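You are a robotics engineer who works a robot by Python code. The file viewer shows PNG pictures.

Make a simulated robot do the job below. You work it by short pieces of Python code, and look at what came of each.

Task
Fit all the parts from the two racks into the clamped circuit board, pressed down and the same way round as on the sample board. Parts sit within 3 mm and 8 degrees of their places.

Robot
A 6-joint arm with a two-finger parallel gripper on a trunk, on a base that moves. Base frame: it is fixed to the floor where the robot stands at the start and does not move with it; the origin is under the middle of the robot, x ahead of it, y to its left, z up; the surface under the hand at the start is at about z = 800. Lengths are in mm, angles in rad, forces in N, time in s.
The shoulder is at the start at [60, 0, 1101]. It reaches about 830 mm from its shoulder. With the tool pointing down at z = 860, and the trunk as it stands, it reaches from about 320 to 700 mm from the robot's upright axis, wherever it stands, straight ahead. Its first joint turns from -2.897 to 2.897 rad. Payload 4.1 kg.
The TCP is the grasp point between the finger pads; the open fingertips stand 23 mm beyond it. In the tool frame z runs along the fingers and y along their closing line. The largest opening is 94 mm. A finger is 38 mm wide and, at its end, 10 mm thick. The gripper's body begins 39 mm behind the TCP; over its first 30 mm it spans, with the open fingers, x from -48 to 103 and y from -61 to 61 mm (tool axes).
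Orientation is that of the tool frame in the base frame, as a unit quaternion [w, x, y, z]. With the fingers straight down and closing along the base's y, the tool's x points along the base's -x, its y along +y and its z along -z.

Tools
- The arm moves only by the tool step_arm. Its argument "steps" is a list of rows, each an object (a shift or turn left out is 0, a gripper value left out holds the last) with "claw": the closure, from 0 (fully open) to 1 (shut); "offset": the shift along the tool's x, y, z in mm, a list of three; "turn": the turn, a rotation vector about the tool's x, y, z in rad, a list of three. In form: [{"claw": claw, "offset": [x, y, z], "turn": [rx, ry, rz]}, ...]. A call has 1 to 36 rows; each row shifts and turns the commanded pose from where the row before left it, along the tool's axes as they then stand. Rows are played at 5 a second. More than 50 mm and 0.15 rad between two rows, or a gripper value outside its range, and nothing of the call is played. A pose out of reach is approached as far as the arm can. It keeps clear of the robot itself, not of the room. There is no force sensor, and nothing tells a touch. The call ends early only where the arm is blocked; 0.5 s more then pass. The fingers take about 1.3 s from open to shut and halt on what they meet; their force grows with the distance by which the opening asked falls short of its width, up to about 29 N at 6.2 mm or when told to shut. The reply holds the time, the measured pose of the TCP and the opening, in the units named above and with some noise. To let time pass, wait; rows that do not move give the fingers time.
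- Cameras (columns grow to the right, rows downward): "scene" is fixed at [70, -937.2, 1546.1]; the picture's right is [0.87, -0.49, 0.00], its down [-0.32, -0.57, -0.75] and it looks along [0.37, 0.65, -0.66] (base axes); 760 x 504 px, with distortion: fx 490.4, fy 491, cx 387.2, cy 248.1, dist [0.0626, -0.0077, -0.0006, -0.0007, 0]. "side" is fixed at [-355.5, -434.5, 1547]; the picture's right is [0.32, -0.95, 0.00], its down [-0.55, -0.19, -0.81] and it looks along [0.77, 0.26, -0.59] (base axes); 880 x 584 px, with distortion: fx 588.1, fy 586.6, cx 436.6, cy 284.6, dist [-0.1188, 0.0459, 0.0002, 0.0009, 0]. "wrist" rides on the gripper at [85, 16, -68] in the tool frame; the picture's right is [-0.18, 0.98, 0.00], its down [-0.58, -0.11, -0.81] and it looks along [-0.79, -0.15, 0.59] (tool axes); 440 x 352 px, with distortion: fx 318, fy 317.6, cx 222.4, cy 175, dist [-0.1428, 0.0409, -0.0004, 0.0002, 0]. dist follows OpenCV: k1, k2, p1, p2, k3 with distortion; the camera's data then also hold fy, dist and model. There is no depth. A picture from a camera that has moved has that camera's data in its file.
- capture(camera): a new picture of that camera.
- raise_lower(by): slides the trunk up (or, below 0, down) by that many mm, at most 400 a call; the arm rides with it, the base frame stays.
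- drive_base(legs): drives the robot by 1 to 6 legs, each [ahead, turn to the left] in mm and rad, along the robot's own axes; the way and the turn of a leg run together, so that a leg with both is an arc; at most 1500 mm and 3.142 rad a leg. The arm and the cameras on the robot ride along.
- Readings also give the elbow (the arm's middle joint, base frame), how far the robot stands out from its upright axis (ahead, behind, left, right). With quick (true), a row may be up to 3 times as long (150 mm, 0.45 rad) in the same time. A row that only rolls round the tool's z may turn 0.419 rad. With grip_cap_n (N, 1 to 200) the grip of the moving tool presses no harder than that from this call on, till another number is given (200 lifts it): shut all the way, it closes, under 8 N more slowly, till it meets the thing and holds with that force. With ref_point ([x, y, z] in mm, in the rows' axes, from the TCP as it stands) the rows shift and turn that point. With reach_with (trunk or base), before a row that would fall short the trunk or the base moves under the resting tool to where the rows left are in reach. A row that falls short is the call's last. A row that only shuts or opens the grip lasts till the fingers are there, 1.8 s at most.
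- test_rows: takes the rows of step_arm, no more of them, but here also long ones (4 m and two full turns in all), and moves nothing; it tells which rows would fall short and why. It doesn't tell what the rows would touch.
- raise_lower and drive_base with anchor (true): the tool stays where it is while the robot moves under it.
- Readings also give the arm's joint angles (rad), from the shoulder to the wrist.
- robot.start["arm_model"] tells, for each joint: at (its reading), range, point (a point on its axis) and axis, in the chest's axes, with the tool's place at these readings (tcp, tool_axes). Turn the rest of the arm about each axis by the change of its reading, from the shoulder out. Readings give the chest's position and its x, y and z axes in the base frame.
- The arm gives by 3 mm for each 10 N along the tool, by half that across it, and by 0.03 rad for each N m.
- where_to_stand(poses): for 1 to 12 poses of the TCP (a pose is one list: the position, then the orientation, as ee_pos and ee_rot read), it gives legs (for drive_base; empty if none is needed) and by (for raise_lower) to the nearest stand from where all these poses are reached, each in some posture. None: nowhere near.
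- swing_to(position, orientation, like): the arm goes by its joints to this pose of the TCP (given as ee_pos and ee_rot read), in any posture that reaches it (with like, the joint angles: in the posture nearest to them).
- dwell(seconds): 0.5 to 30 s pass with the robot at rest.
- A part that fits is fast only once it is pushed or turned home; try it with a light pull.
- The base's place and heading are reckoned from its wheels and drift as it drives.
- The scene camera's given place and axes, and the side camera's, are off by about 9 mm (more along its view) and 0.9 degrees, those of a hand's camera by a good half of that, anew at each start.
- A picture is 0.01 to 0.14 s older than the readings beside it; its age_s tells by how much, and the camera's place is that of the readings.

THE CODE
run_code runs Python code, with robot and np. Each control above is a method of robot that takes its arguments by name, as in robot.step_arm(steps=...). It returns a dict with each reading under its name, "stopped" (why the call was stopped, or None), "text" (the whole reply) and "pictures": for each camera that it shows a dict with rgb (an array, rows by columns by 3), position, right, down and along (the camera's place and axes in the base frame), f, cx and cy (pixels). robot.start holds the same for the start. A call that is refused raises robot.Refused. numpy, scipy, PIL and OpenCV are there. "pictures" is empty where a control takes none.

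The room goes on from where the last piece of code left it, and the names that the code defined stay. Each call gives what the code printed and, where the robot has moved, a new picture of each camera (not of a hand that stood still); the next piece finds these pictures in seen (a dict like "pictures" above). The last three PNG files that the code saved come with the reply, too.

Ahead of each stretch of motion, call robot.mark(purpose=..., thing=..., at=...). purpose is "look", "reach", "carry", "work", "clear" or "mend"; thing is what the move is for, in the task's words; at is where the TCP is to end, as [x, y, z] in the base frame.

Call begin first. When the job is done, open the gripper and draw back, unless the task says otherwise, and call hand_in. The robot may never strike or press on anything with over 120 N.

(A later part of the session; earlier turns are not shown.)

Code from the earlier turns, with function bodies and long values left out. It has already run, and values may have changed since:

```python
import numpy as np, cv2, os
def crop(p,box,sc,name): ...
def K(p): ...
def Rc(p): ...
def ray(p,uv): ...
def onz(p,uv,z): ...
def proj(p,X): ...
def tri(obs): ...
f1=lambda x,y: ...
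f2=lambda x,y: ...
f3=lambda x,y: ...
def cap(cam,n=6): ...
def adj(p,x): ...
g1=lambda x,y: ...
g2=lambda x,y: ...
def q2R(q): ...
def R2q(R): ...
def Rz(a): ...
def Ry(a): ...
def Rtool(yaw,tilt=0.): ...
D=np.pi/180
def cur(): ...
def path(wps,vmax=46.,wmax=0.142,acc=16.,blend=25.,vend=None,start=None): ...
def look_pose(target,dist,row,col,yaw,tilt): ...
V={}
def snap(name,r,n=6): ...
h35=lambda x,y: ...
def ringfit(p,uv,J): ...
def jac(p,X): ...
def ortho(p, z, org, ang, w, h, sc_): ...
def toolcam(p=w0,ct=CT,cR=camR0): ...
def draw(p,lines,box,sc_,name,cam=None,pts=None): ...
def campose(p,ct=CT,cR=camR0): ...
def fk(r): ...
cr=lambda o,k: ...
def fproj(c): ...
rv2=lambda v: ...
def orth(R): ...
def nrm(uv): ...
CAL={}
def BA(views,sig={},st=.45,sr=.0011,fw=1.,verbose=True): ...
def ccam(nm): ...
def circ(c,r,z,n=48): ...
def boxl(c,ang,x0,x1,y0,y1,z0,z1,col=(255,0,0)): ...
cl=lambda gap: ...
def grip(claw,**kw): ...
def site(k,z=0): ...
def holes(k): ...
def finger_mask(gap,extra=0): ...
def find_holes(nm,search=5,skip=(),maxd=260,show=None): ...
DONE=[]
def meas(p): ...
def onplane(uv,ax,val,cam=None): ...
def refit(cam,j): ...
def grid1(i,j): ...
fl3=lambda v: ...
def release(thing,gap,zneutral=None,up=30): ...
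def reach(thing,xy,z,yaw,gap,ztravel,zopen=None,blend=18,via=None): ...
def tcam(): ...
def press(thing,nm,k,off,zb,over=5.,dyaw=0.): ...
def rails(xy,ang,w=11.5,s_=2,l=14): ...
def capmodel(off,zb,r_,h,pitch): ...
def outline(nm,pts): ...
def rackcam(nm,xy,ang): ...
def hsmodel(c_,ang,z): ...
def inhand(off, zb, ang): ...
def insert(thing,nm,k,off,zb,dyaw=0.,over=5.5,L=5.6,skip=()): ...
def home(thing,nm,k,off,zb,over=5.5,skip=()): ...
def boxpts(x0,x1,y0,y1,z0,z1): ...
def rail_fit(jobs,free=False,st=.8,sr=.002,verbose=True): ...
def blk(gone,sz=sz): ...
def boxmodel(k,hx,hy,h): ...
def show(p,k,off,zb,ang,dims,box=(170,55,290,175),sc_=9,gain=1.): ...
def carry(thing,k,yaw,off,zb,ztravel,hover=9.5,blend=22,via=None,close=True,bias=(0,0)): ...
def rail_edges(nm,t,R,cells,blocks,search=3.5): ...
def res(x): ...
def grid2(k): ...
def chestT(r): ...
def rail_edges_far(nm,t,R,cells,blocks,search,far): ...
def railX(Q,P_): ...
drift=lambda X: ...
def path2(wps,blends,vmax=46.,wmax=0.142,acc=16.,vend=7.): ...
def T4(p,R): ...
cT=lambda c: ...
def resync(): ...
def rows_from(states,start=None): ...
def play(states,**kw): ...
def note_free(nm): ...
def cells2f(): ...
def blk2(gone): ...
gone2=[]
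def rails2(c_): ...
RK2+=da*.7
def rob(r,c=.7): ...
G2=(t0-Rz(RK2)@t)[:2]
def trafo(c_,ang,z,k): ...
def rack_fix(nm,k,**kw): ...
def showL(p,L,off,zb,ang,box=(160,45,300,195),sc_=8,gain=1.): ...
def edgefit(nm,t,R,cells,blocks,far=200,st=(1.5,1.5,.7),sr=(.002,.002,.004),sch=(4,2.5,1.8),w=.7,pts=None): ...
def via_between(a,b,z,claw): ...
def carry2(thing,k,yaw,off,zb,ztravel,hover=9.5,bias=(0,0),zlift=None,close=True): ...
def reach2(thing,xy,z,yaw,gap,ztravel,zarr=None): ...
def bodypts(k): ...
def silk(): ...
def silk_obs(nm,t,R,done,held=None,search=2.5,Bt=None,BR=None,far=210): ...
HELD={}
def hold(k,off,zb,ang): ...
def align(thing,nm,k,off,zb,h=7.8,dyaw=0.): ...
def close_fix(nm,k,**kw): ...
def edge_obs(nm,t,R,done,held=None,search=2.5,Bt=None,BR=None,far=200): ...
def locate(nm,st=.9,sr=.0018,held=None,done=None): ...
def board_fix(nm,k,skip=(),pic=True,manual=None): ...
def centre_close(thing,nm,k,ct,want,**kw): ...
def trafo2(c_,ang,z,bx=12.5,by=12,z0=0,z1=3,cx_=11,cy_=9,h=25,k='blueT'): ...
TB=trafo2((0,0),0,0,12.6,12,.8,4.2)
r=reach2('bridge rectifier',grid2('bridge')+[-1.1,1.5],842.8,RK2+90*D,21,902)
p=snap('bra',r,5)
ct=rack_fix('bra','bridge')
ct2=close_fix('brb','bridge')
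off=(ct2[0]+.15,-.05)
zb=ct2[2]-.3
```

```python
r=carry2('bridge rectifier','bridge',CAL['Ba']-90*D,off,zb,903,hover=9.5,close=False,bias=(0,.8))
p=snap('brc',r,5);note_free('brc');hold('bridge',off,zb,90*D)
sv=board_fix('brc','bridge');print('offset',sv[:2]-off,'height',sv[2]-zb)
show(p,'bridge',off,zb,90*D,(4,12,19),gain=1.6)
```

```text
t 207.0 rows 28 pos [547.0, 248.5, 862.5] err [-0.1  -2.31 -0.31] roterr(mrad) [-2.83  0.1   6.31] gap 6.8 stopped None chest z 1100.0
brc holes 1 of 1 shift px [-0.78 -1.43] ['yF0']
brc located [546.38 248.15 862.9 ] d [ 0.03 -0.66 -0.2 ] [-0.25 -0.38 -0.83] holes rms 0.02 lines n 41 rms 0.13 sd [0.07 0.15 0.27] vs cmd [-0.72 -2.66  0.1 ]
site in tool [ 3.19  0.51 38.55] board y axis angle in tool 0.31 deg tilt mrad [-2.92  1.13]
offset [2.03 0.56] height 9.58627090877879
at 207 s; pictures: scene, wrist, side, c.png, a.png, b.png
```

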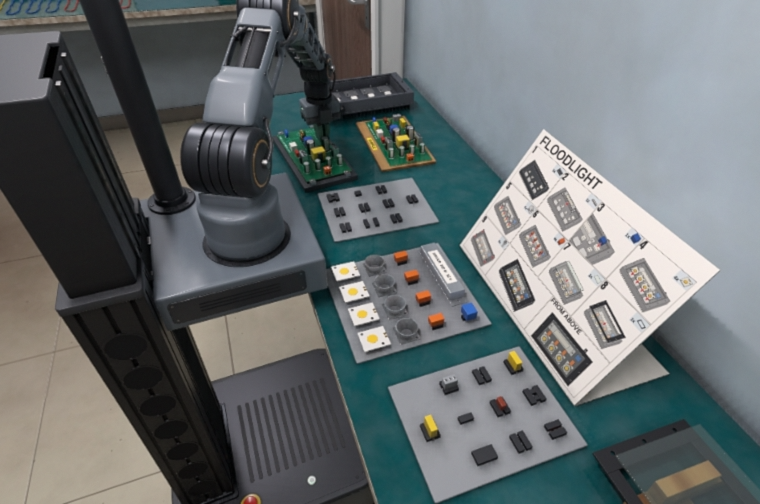

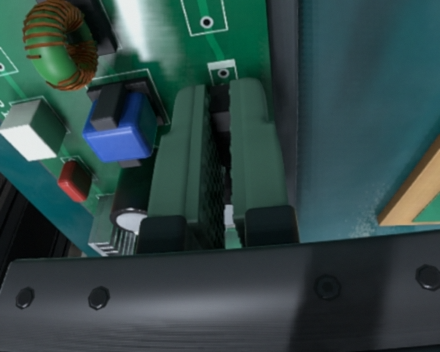

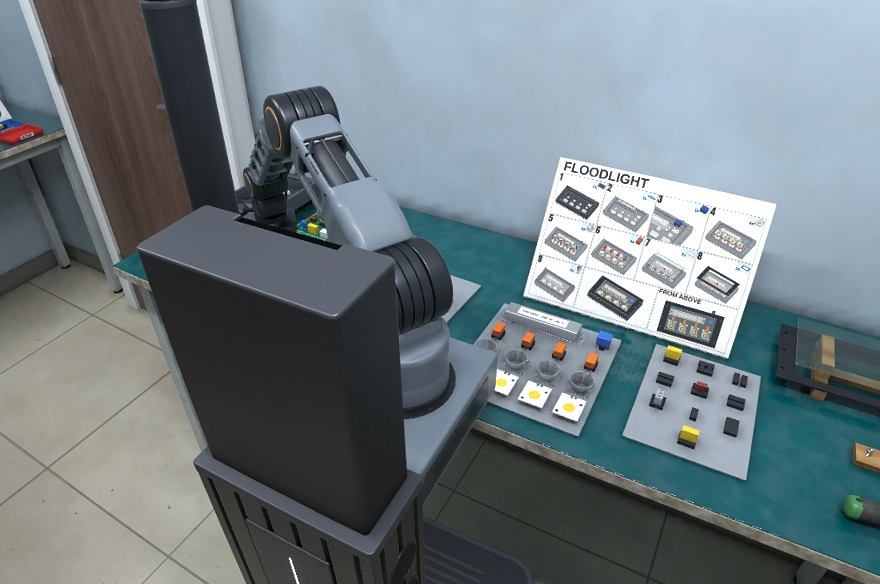

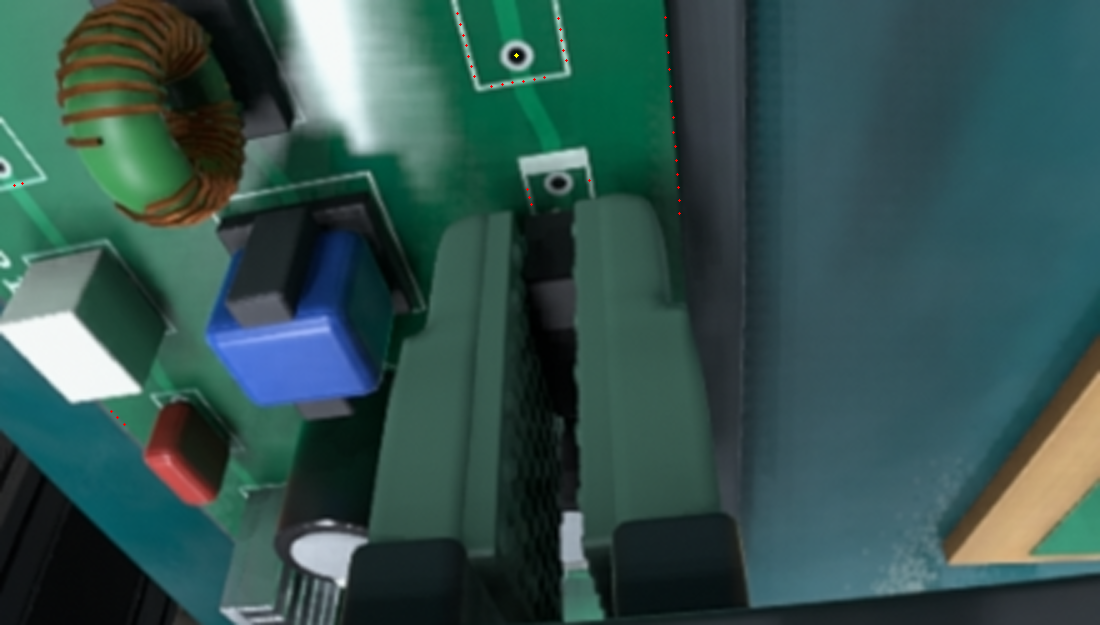

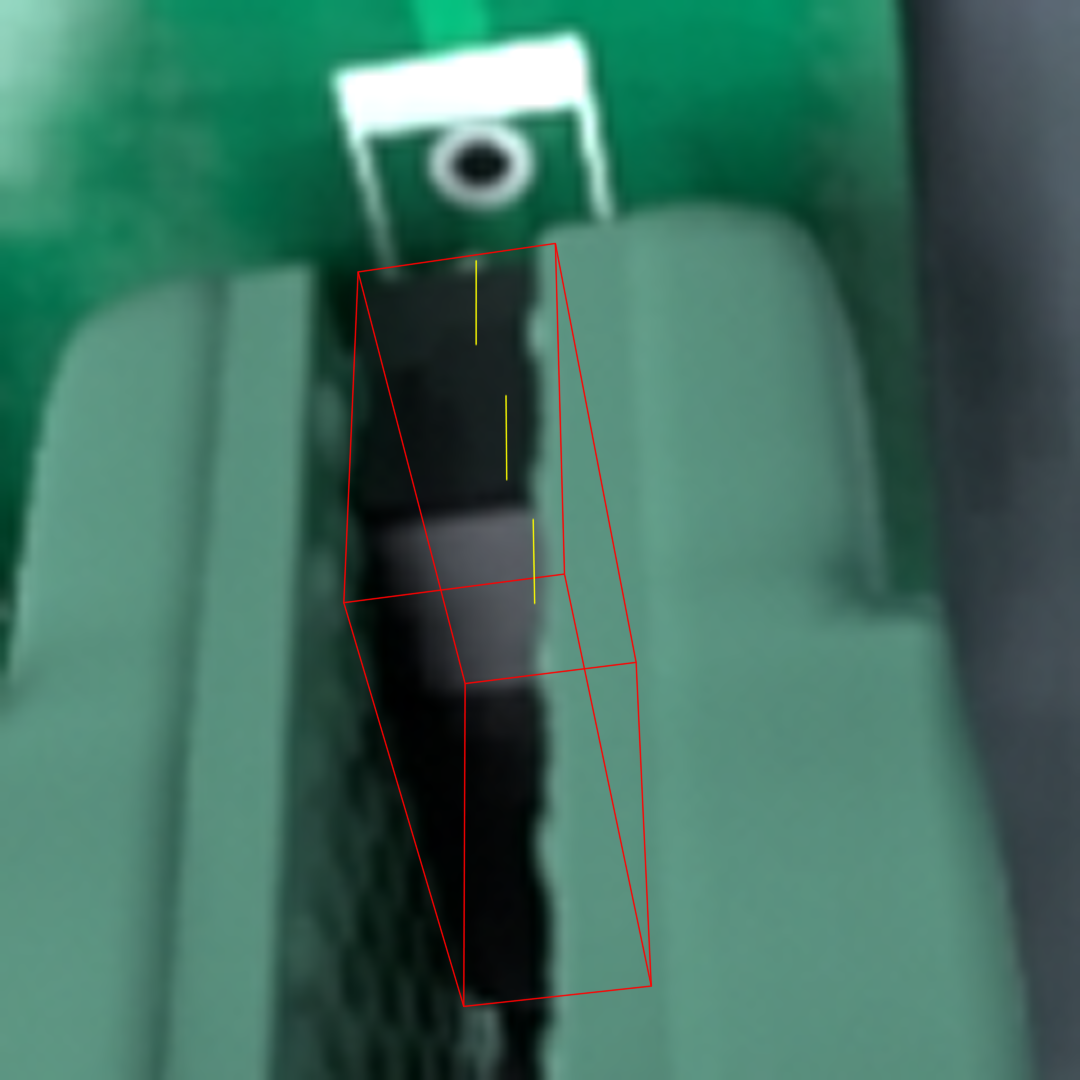

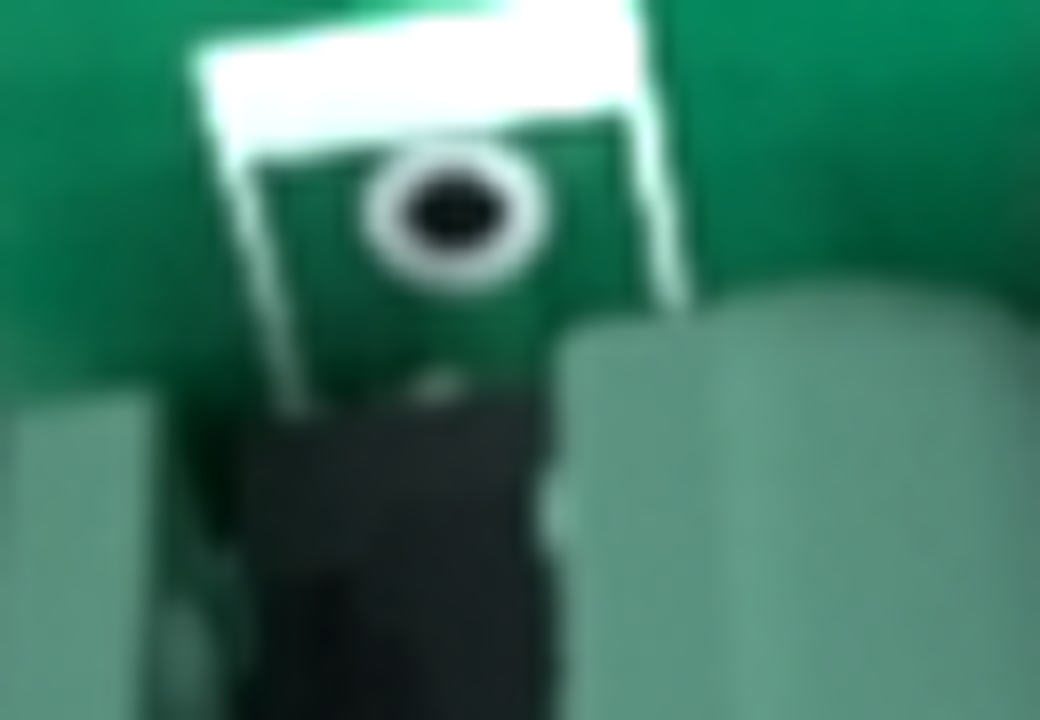

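```python
off=(off[0],-.2)
sv=board_fix('brc','bridge',manual={'bridge2':(223.16,72.84)},pic=False);print('offset',sv[:2]-off,'height',sv[2]-zb)
nm=align('bridge rectifier','brc','bridge',off,zb)
show(V[nm],'bridge',off,zb,90*D,(4,12,19),gain=1.3)
```

```text
brc holes 1 of 1 shift px [-0.78 -1.43] ['yF0']
bridge2 [-0.13 -0.24]
brc located [546.38 248.17 862.95] d [ 0.03 -0.64 -0.15] [-0.38 -0.48 -0.91] holes rms 0.02 lines n 41 rms 0.13 sd [0.07 0.11 0.19] vs cmd [-0.72 -2.64  0.14]
site in tool [ 3.17  0.51 38.59] board y axis angle in tool 0.30 deg tilt mrad [-3.04  1.24]
offset [2.01 0.71] height 9.634684888567467
align [ 0.85  1.92 -9.64]
t 207.5 rows 1 pos [546.4, 252.0, 859.5] err [-1.55 -0.73 -1.47] roterr(mrad) [-5.65  0.21  6.31] gap 6.8 stopped None chest z 1100.0
brch holes 1 of 1 shift px [-4.63 -4.29] ['yF0']
brch located [547.76 250.35 860.35] d [ 1.14 -1.69  0.46] [-0.38  0.06 -0.19] holes rms 0.04 lines n 38 rms 0.10 sd [0.09 0.16 0.27] vs cmd [-0.19 -2.38 -0.62]
site in tool [ 0.95 -0.7  36.  ] board y axis angle in tool 0.36 deg tilt mrad [-4.57  0.68]
offset [-0.21 -0.5 ] height 7.0369923414377915
at 207 s; pictures: scene, wrist, side, a.png, b.png
```

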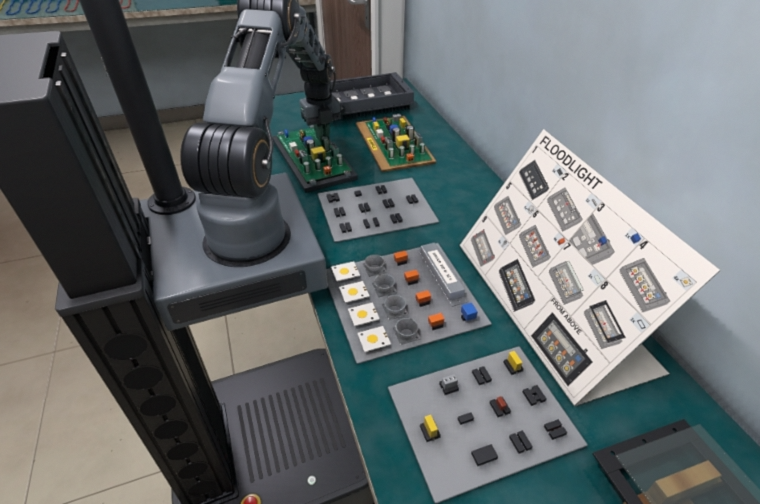

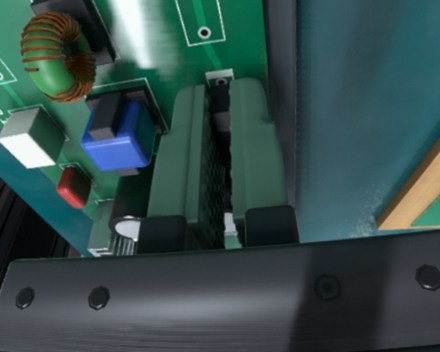

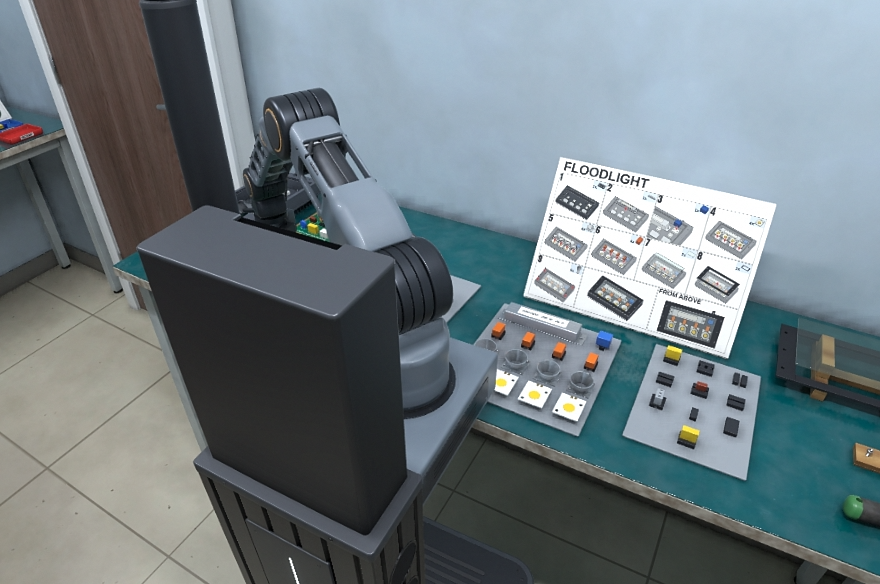

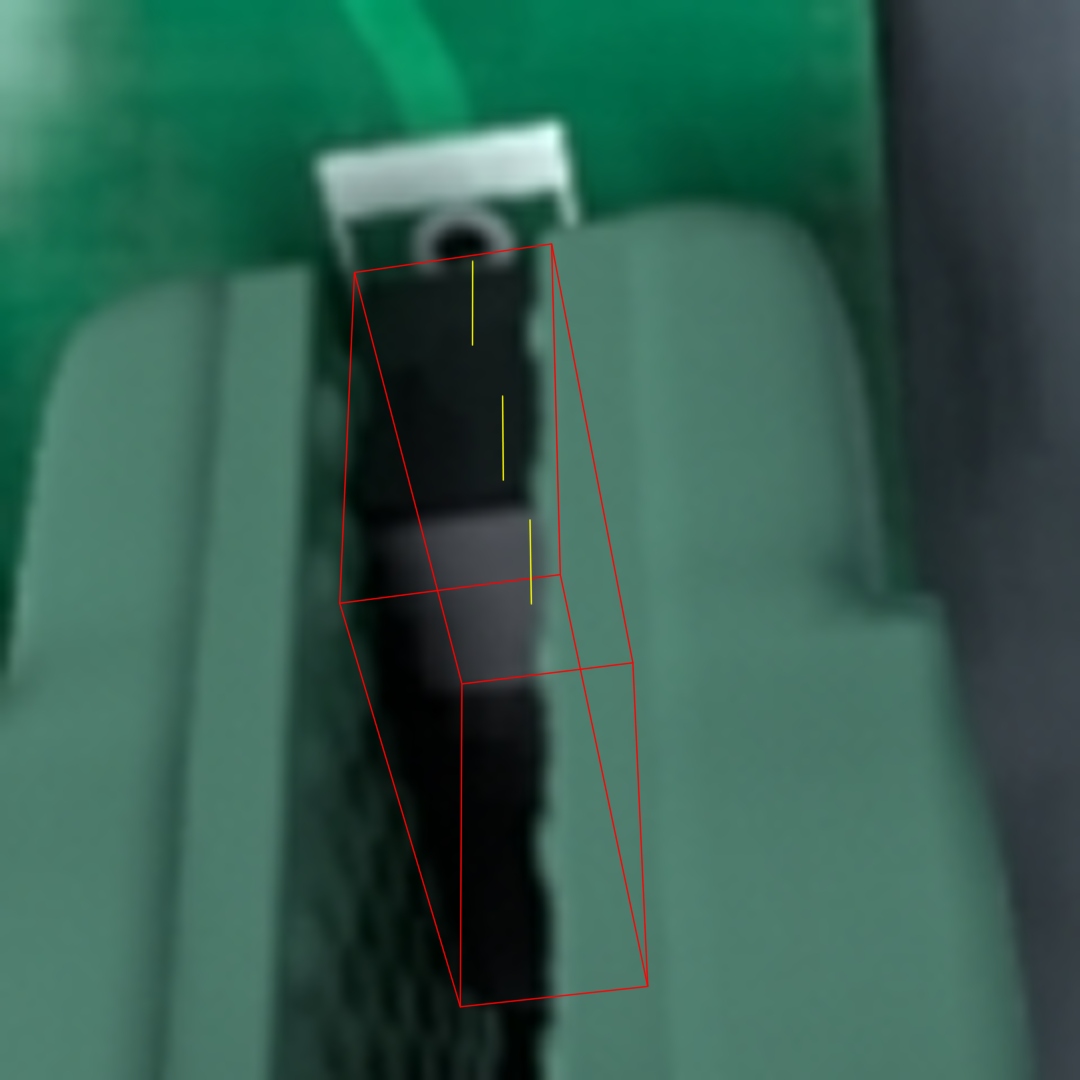

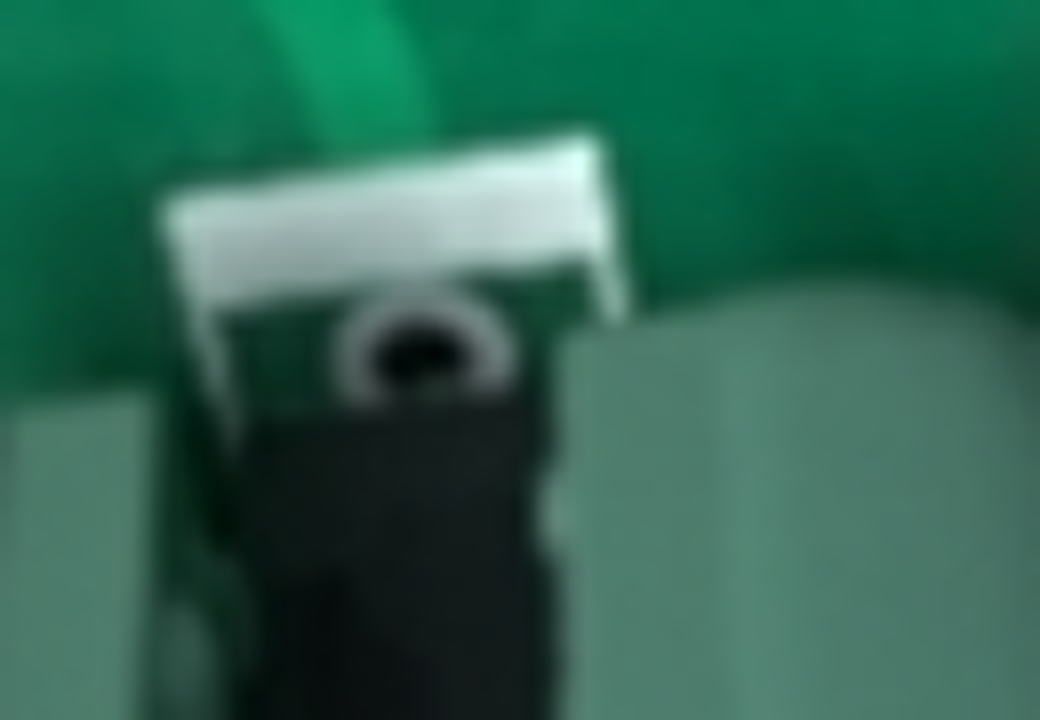

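```python
p,sv=insert('bridge rectifier',nm,'bridge',(off[0],off[1]-.08),zb,over=6)
show(p,'bridge',off,zb,90*D,(4,12,19),gain=1.3)
```

```text
correction [-0.43 -0.22 -7.04]
t 208.4 rows 3 pos [545.9, 250.9, 855.2] err [-1.62 -1.61 -1.13] roterr(mrad) [-5.65  0.21  6.31] gap 6.8 stopped None chest z 1100.0
brch1 holes 1 of 1 shift px [-4.22 -2.24] ['yF0']
brch1 located [547.4  250.26 855.85] d [ 1.14 -1.02  0.21] [-0.28  0.01 -0.37] holes rms 0.03 lines n 40 rms 0.10 sd [0.09 0.15 0.25] vs cmd [-0.11 -2.26 -0.48]
site in tool [ 1.07 -0.34 31.5 ] board y axis angle in tool 0.35 deg tilt mrad [-5.33  0.33]
height over seat 2.54 offset [-0.09 -0.06]
t 209.1 rows 2 pos [546.4, 250.9, 853.1] err [-1.12 -1.61  5.17] roterr(mrad) [-2.83  0.1   7.68] gap 6.8 stopped None chest z 1100.8
brch2 holes 1 of 1 shift px [-2.24 -0.46] ['yF0']
brch2 located [547.18 250.02 852.91] d [ 0.56 -0.49 -0.27] [-0.27 -0.32 -0.53] holes rms 0.03 lines n 42 rms 0.10 sd [0.08 0.13 0.22] vs cmd [-0.34 -2.49  4.98]
site in tool [ 1.25 -0.12 28.56] board y axis angle in tool 0.35 deg tilt mrad [-3.79 -0.14]
height over seat -0.40 offset [0.09 0.16]
at 209 s; pictures: scene, wrist, side, c.png, a.png, b.png
```

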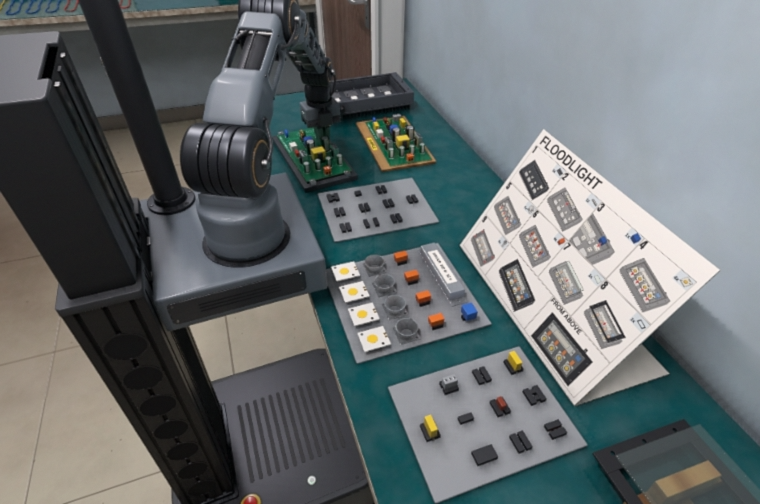

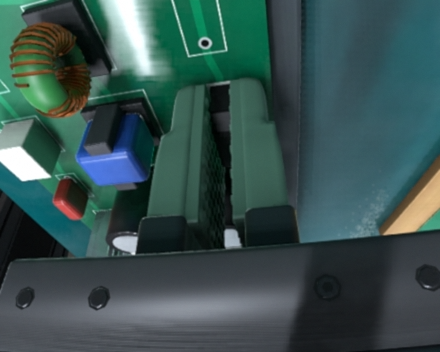

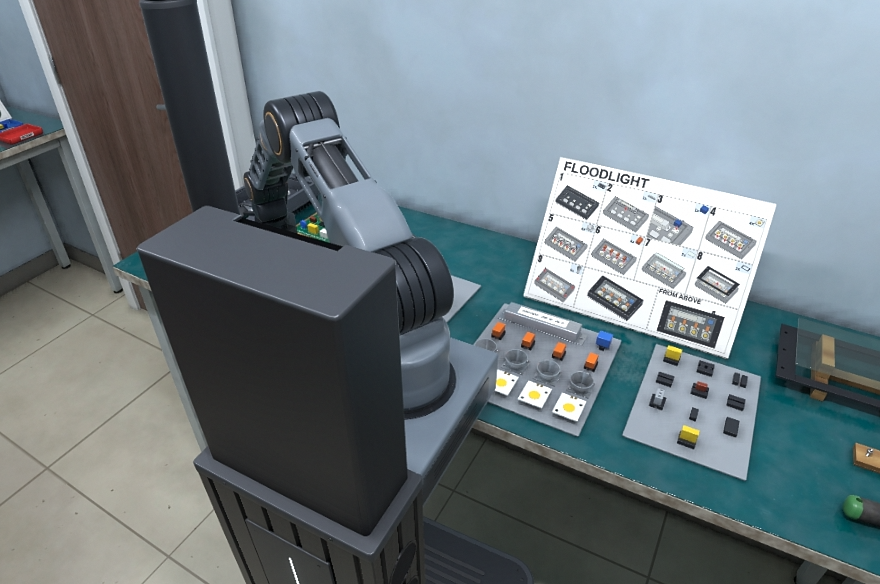

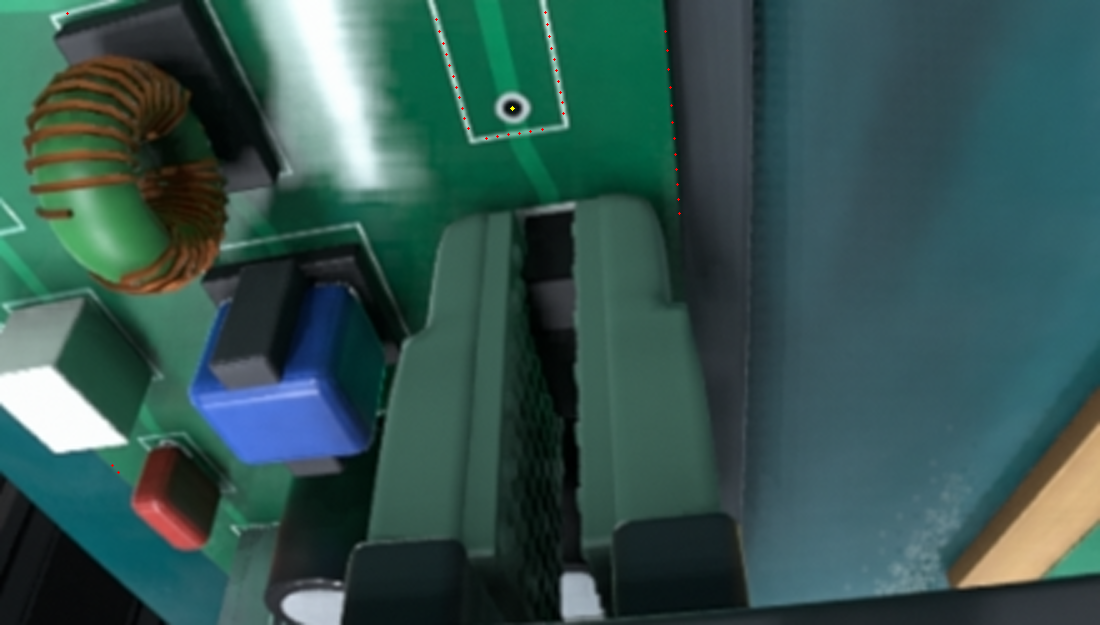

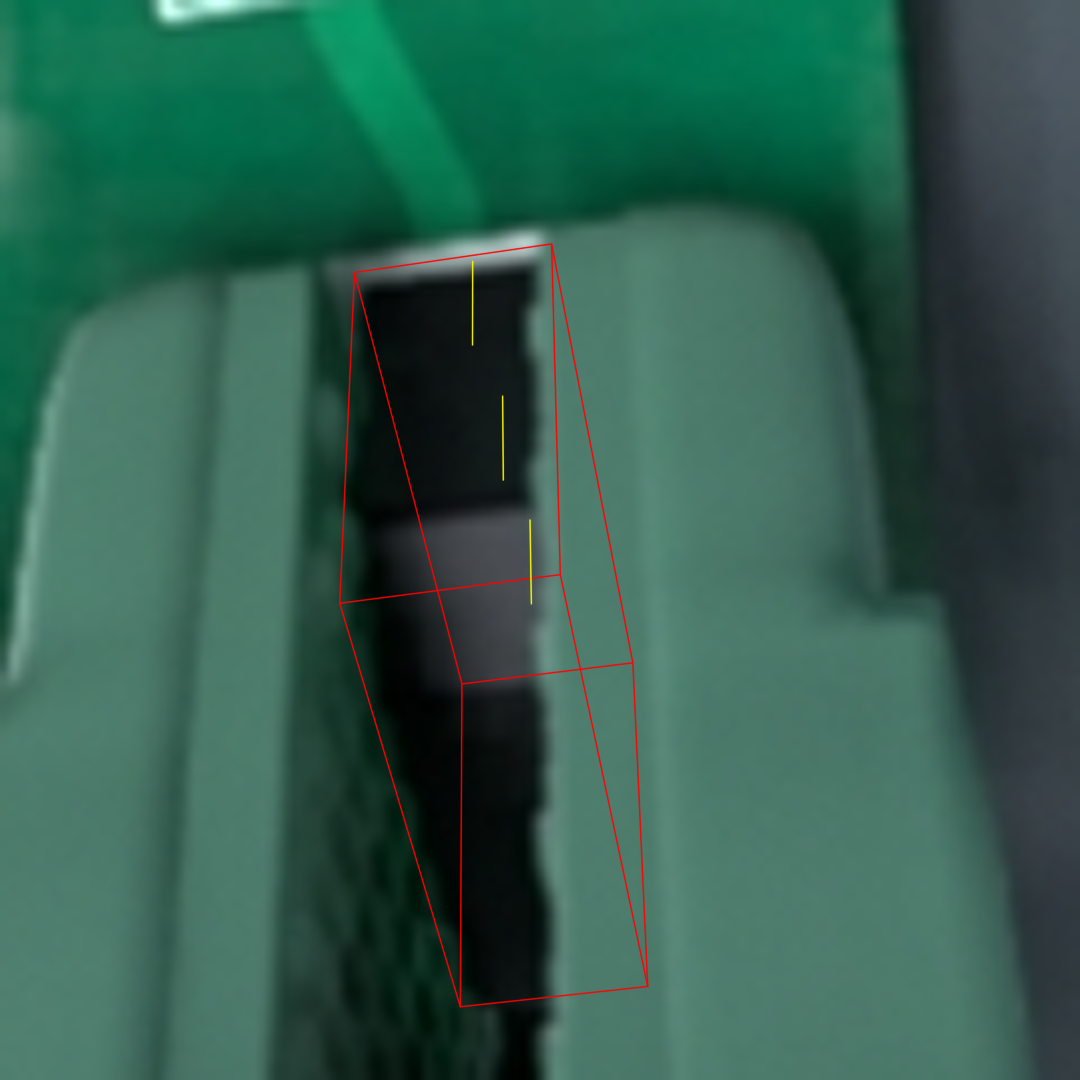

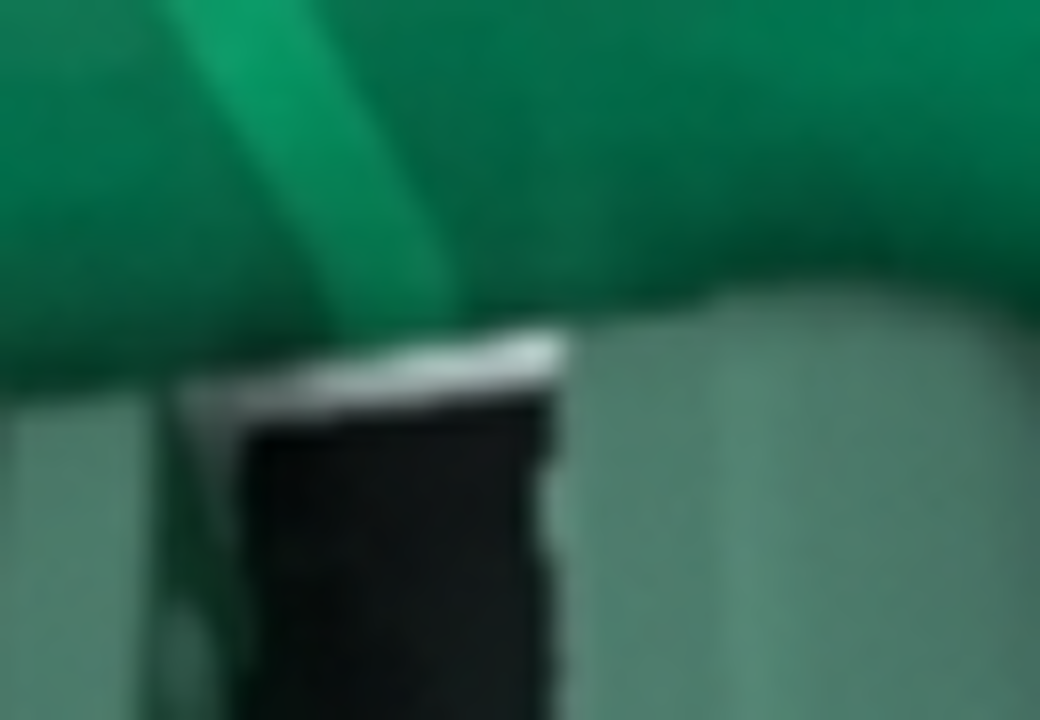

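```python
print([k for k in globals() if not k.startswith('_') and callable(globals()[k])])
def tri2(uvs,cams):
    A=np.zeros((3,3));b=np.zeros(3)
    for uv,c in zip(uvs,cams):
        d=ray(c,np.array([uv],float))[0];d/=np.linalg.norm(d);M=np.eye(3)-np.outer(d,d);A+=M;b+=M@np.array(c['position'])
    return np.linalg.solve(A,b)
cams=[seen['scene'],seen['side']]
P=np.array([tri2(u,cams) for u in [((544,130),(560,157)),((719,270),(776,204)),((578,405),(730,358)),((461,245),(524,299))]])
print(P);Q=(P-np.r_[G2,0])@Rz(RK2);print(Q)
y=tri2(((514,356),(673,350)),cams);print('y2 top',y,(y-np.r_[G2,0])@Rz(RK2),(np.r_[grid2('y2'),0]-np.r_[G2,0])@Rz(RK2))
```

```text
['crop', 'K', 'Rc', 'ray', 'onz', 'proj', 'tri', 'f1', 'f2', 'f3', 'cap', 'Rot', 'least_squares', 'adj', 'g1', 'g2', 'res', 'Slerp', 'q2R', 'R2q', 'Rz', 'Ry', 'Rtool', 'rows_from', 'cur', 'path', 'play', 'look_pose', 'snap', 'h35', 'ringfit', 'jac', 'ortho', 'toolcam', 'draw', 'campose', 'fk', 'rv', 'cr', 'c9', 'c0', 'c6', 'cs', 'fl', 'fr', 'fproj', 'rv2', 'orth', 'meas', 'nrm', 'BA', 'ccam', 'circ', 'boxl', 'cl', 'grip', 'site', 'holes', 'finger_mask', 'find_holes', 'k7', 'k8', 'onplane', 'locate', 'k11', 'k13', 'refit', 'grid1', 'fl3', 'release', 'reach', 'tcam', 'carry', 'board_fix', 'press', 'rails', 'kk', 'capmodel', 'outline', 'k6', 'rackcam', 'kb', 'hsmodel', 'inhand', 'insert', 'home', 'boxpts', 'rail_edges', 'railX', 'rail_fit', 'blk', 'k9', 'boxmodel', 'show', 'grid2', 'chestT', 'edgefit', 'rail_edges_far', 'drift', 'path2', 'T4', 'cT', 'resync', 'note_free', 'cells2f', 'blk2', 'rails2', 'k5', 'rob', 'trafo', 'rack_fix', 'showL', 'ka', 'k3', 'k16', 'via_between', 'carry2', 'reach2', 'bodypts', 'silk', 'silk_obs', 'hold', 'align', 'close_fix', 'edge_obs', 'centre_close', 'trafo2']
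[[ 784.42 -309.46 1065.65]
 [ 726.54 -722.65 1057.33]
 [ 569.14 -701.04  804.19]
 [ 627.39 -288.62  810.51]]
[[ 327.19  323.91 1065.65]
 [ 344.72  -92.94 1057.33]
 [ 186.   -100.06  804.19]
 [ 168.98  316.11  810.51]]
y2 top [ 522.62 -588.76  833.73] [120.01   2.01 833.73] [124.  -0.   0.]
at 209 s; pictures: none, as the robot has not moved
```

```python
release('bridge rectifier',17,CAL['neutral']-.4);DONE.append('bridge');gone2.append('bridge');HELD.clear();resync()
r=reach2('yellow capacitor',grid2('y2')+[-1.0,1.1],844,RK2-90*D,24,902)
p=snap('y2a',r,5);note_free('y2a');ct=rack_fix('y2a','y2')
show(p,'yF',ct[:2],ct[2],90*D,(5.5,13,22))
```

```text
t 210.0 rows 2 pos [546.6, 252.9, 852.3] err [-0.92  0.39 -1.23] roterr(mrad) [ 1.26 -4.29  2.02] gap 17.0 stopped None chest z 1099.7
resync [-0.07 -0.11 -0.03] [0.1  0.06 0.32] shift now [-0.16 -0.09 -0.  ] rms 0.9881352497992154
t 215.3 rows 25 pos [527.6, -590.9, 844.3] err [ 2.42 -0.55  0.3 ] roterr(mrad) [ 0.26  2.82 -0.12] gap 23.9 stopped None chest z 1099.7
y2a n 101 d [ 0.92 -0.71 -0.14] [ 0.23 -0.21 -1.53] sd [0.14 0.15 0.2  1.36 1.63 1.49] rms 0.23804520452113356 []
cell in tool [ 0.34 -2.28 30.78] rack y axis in tool -0.02 deg tilt [-0.47 -3.39] vs cmd [ 3.28 -1.85 -0.16]
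at 215 s; pictures: scene, wrist, side, c.png, a.png, b.png
```

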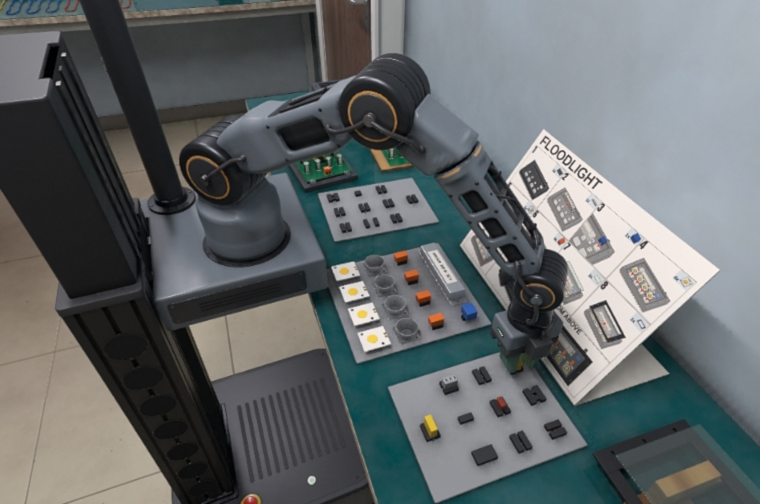

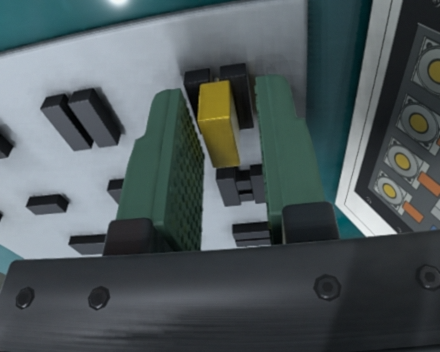

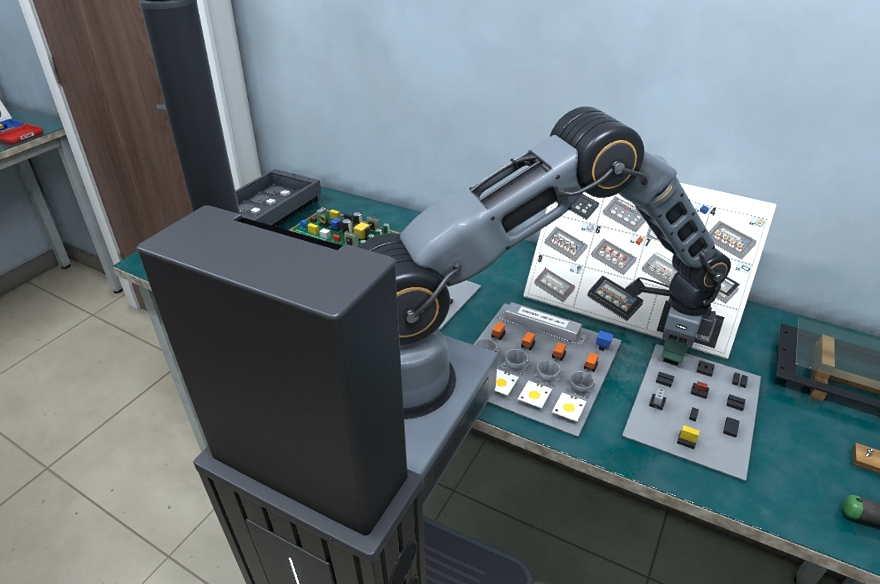

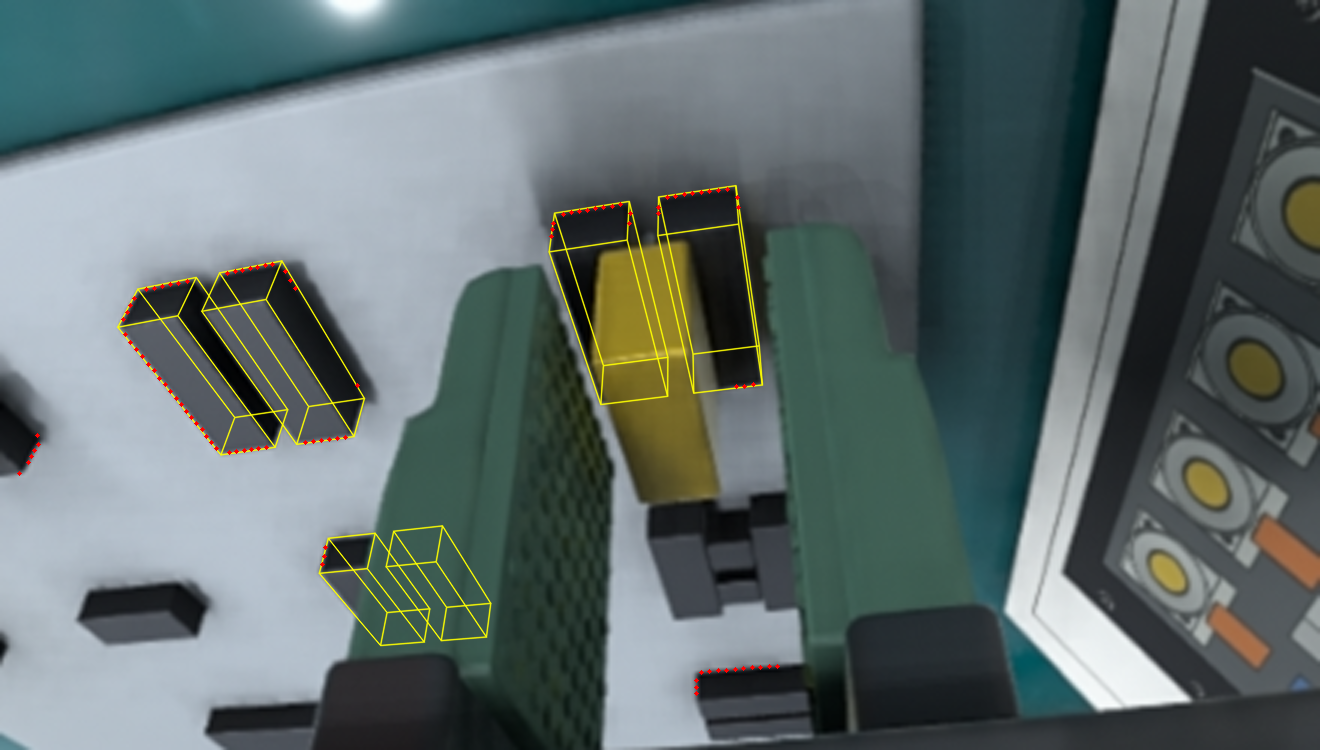

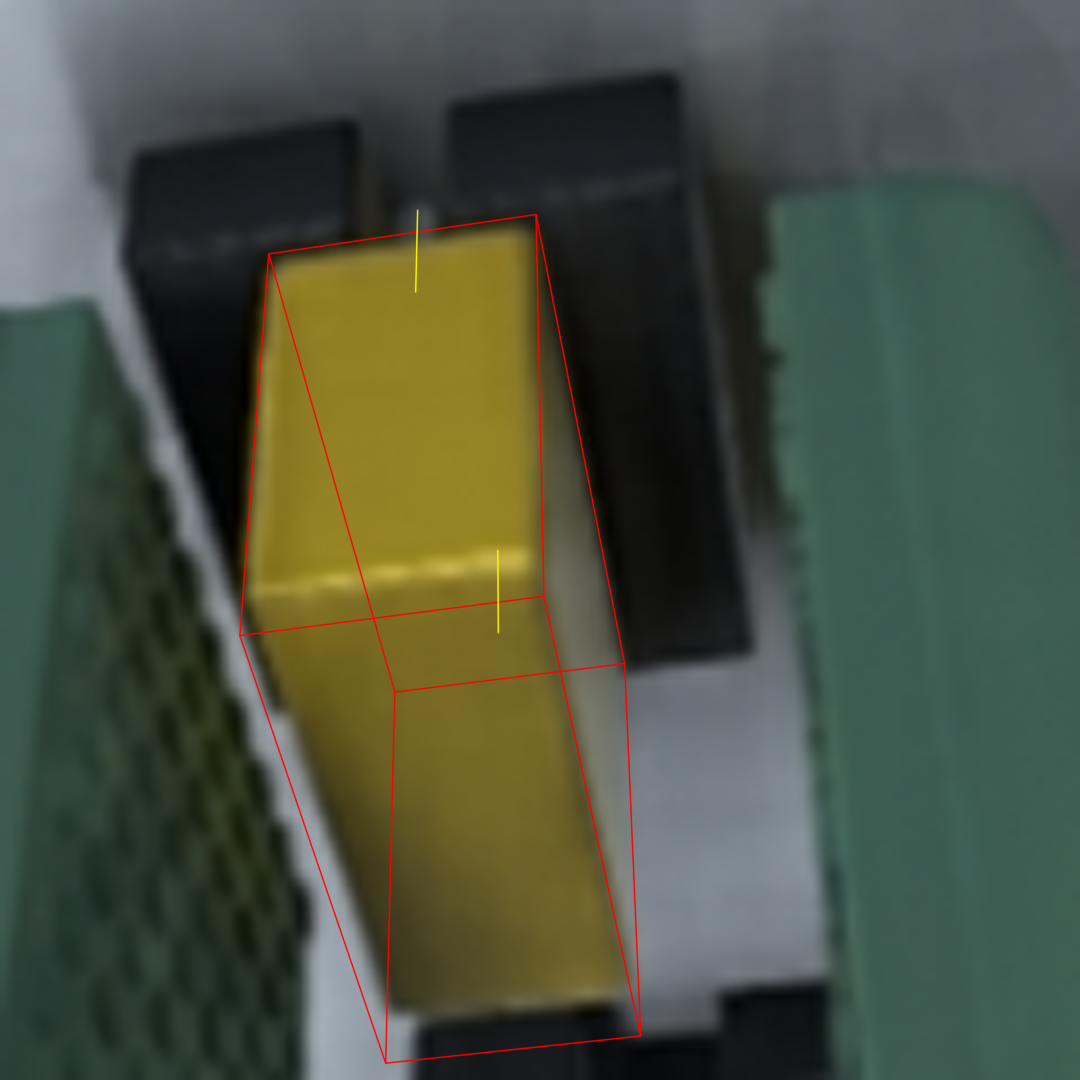

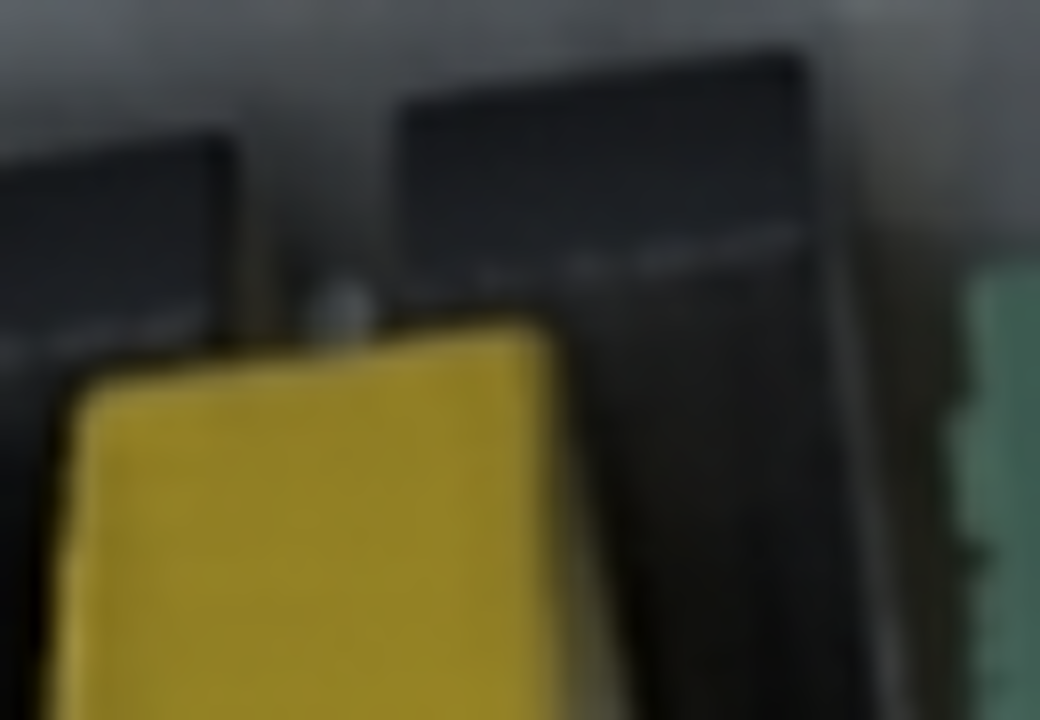

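```python
ct2=centre_close('yellow capacitor','y2b','y2',ct,(ct[0],-.2,29.8))
off=(ct2[0]+.1,-.1);zb=ct2[2]-.3
show(V['y2b'],'yF',off,zb,90*D,(5.5,13,19.5),gain=1.5);print(off,zb)
```

```text
t 216.2 rows 2 pos [524.8, -590.6, 842.4] err [ 1.66 -0.62 -0.62] roterr(mrad) [ 0.26  2.82 -0.12] gap 10.1 stopped None chest z 1099.7
y2b n 101 d [ 0.54 -0.21 -0.04] [-0.17 -0.95 -0.2 ] sd [0.14 0.17 0.21 1.7  1.74 1.47] rms 0.21410547301036545 []
cell in tool [ 0.06  1.12 30.02] rack y axis in tool 0.08 deg tilt [-0.7  -1.99] vs cmd [ 1.99 -1.33  0.07]
(np.float64(0.16432525687794897), -0.1) 29.724950936538008
at 216 s; pictures: scene, wrist, side, c.png, a.png, b.png
```

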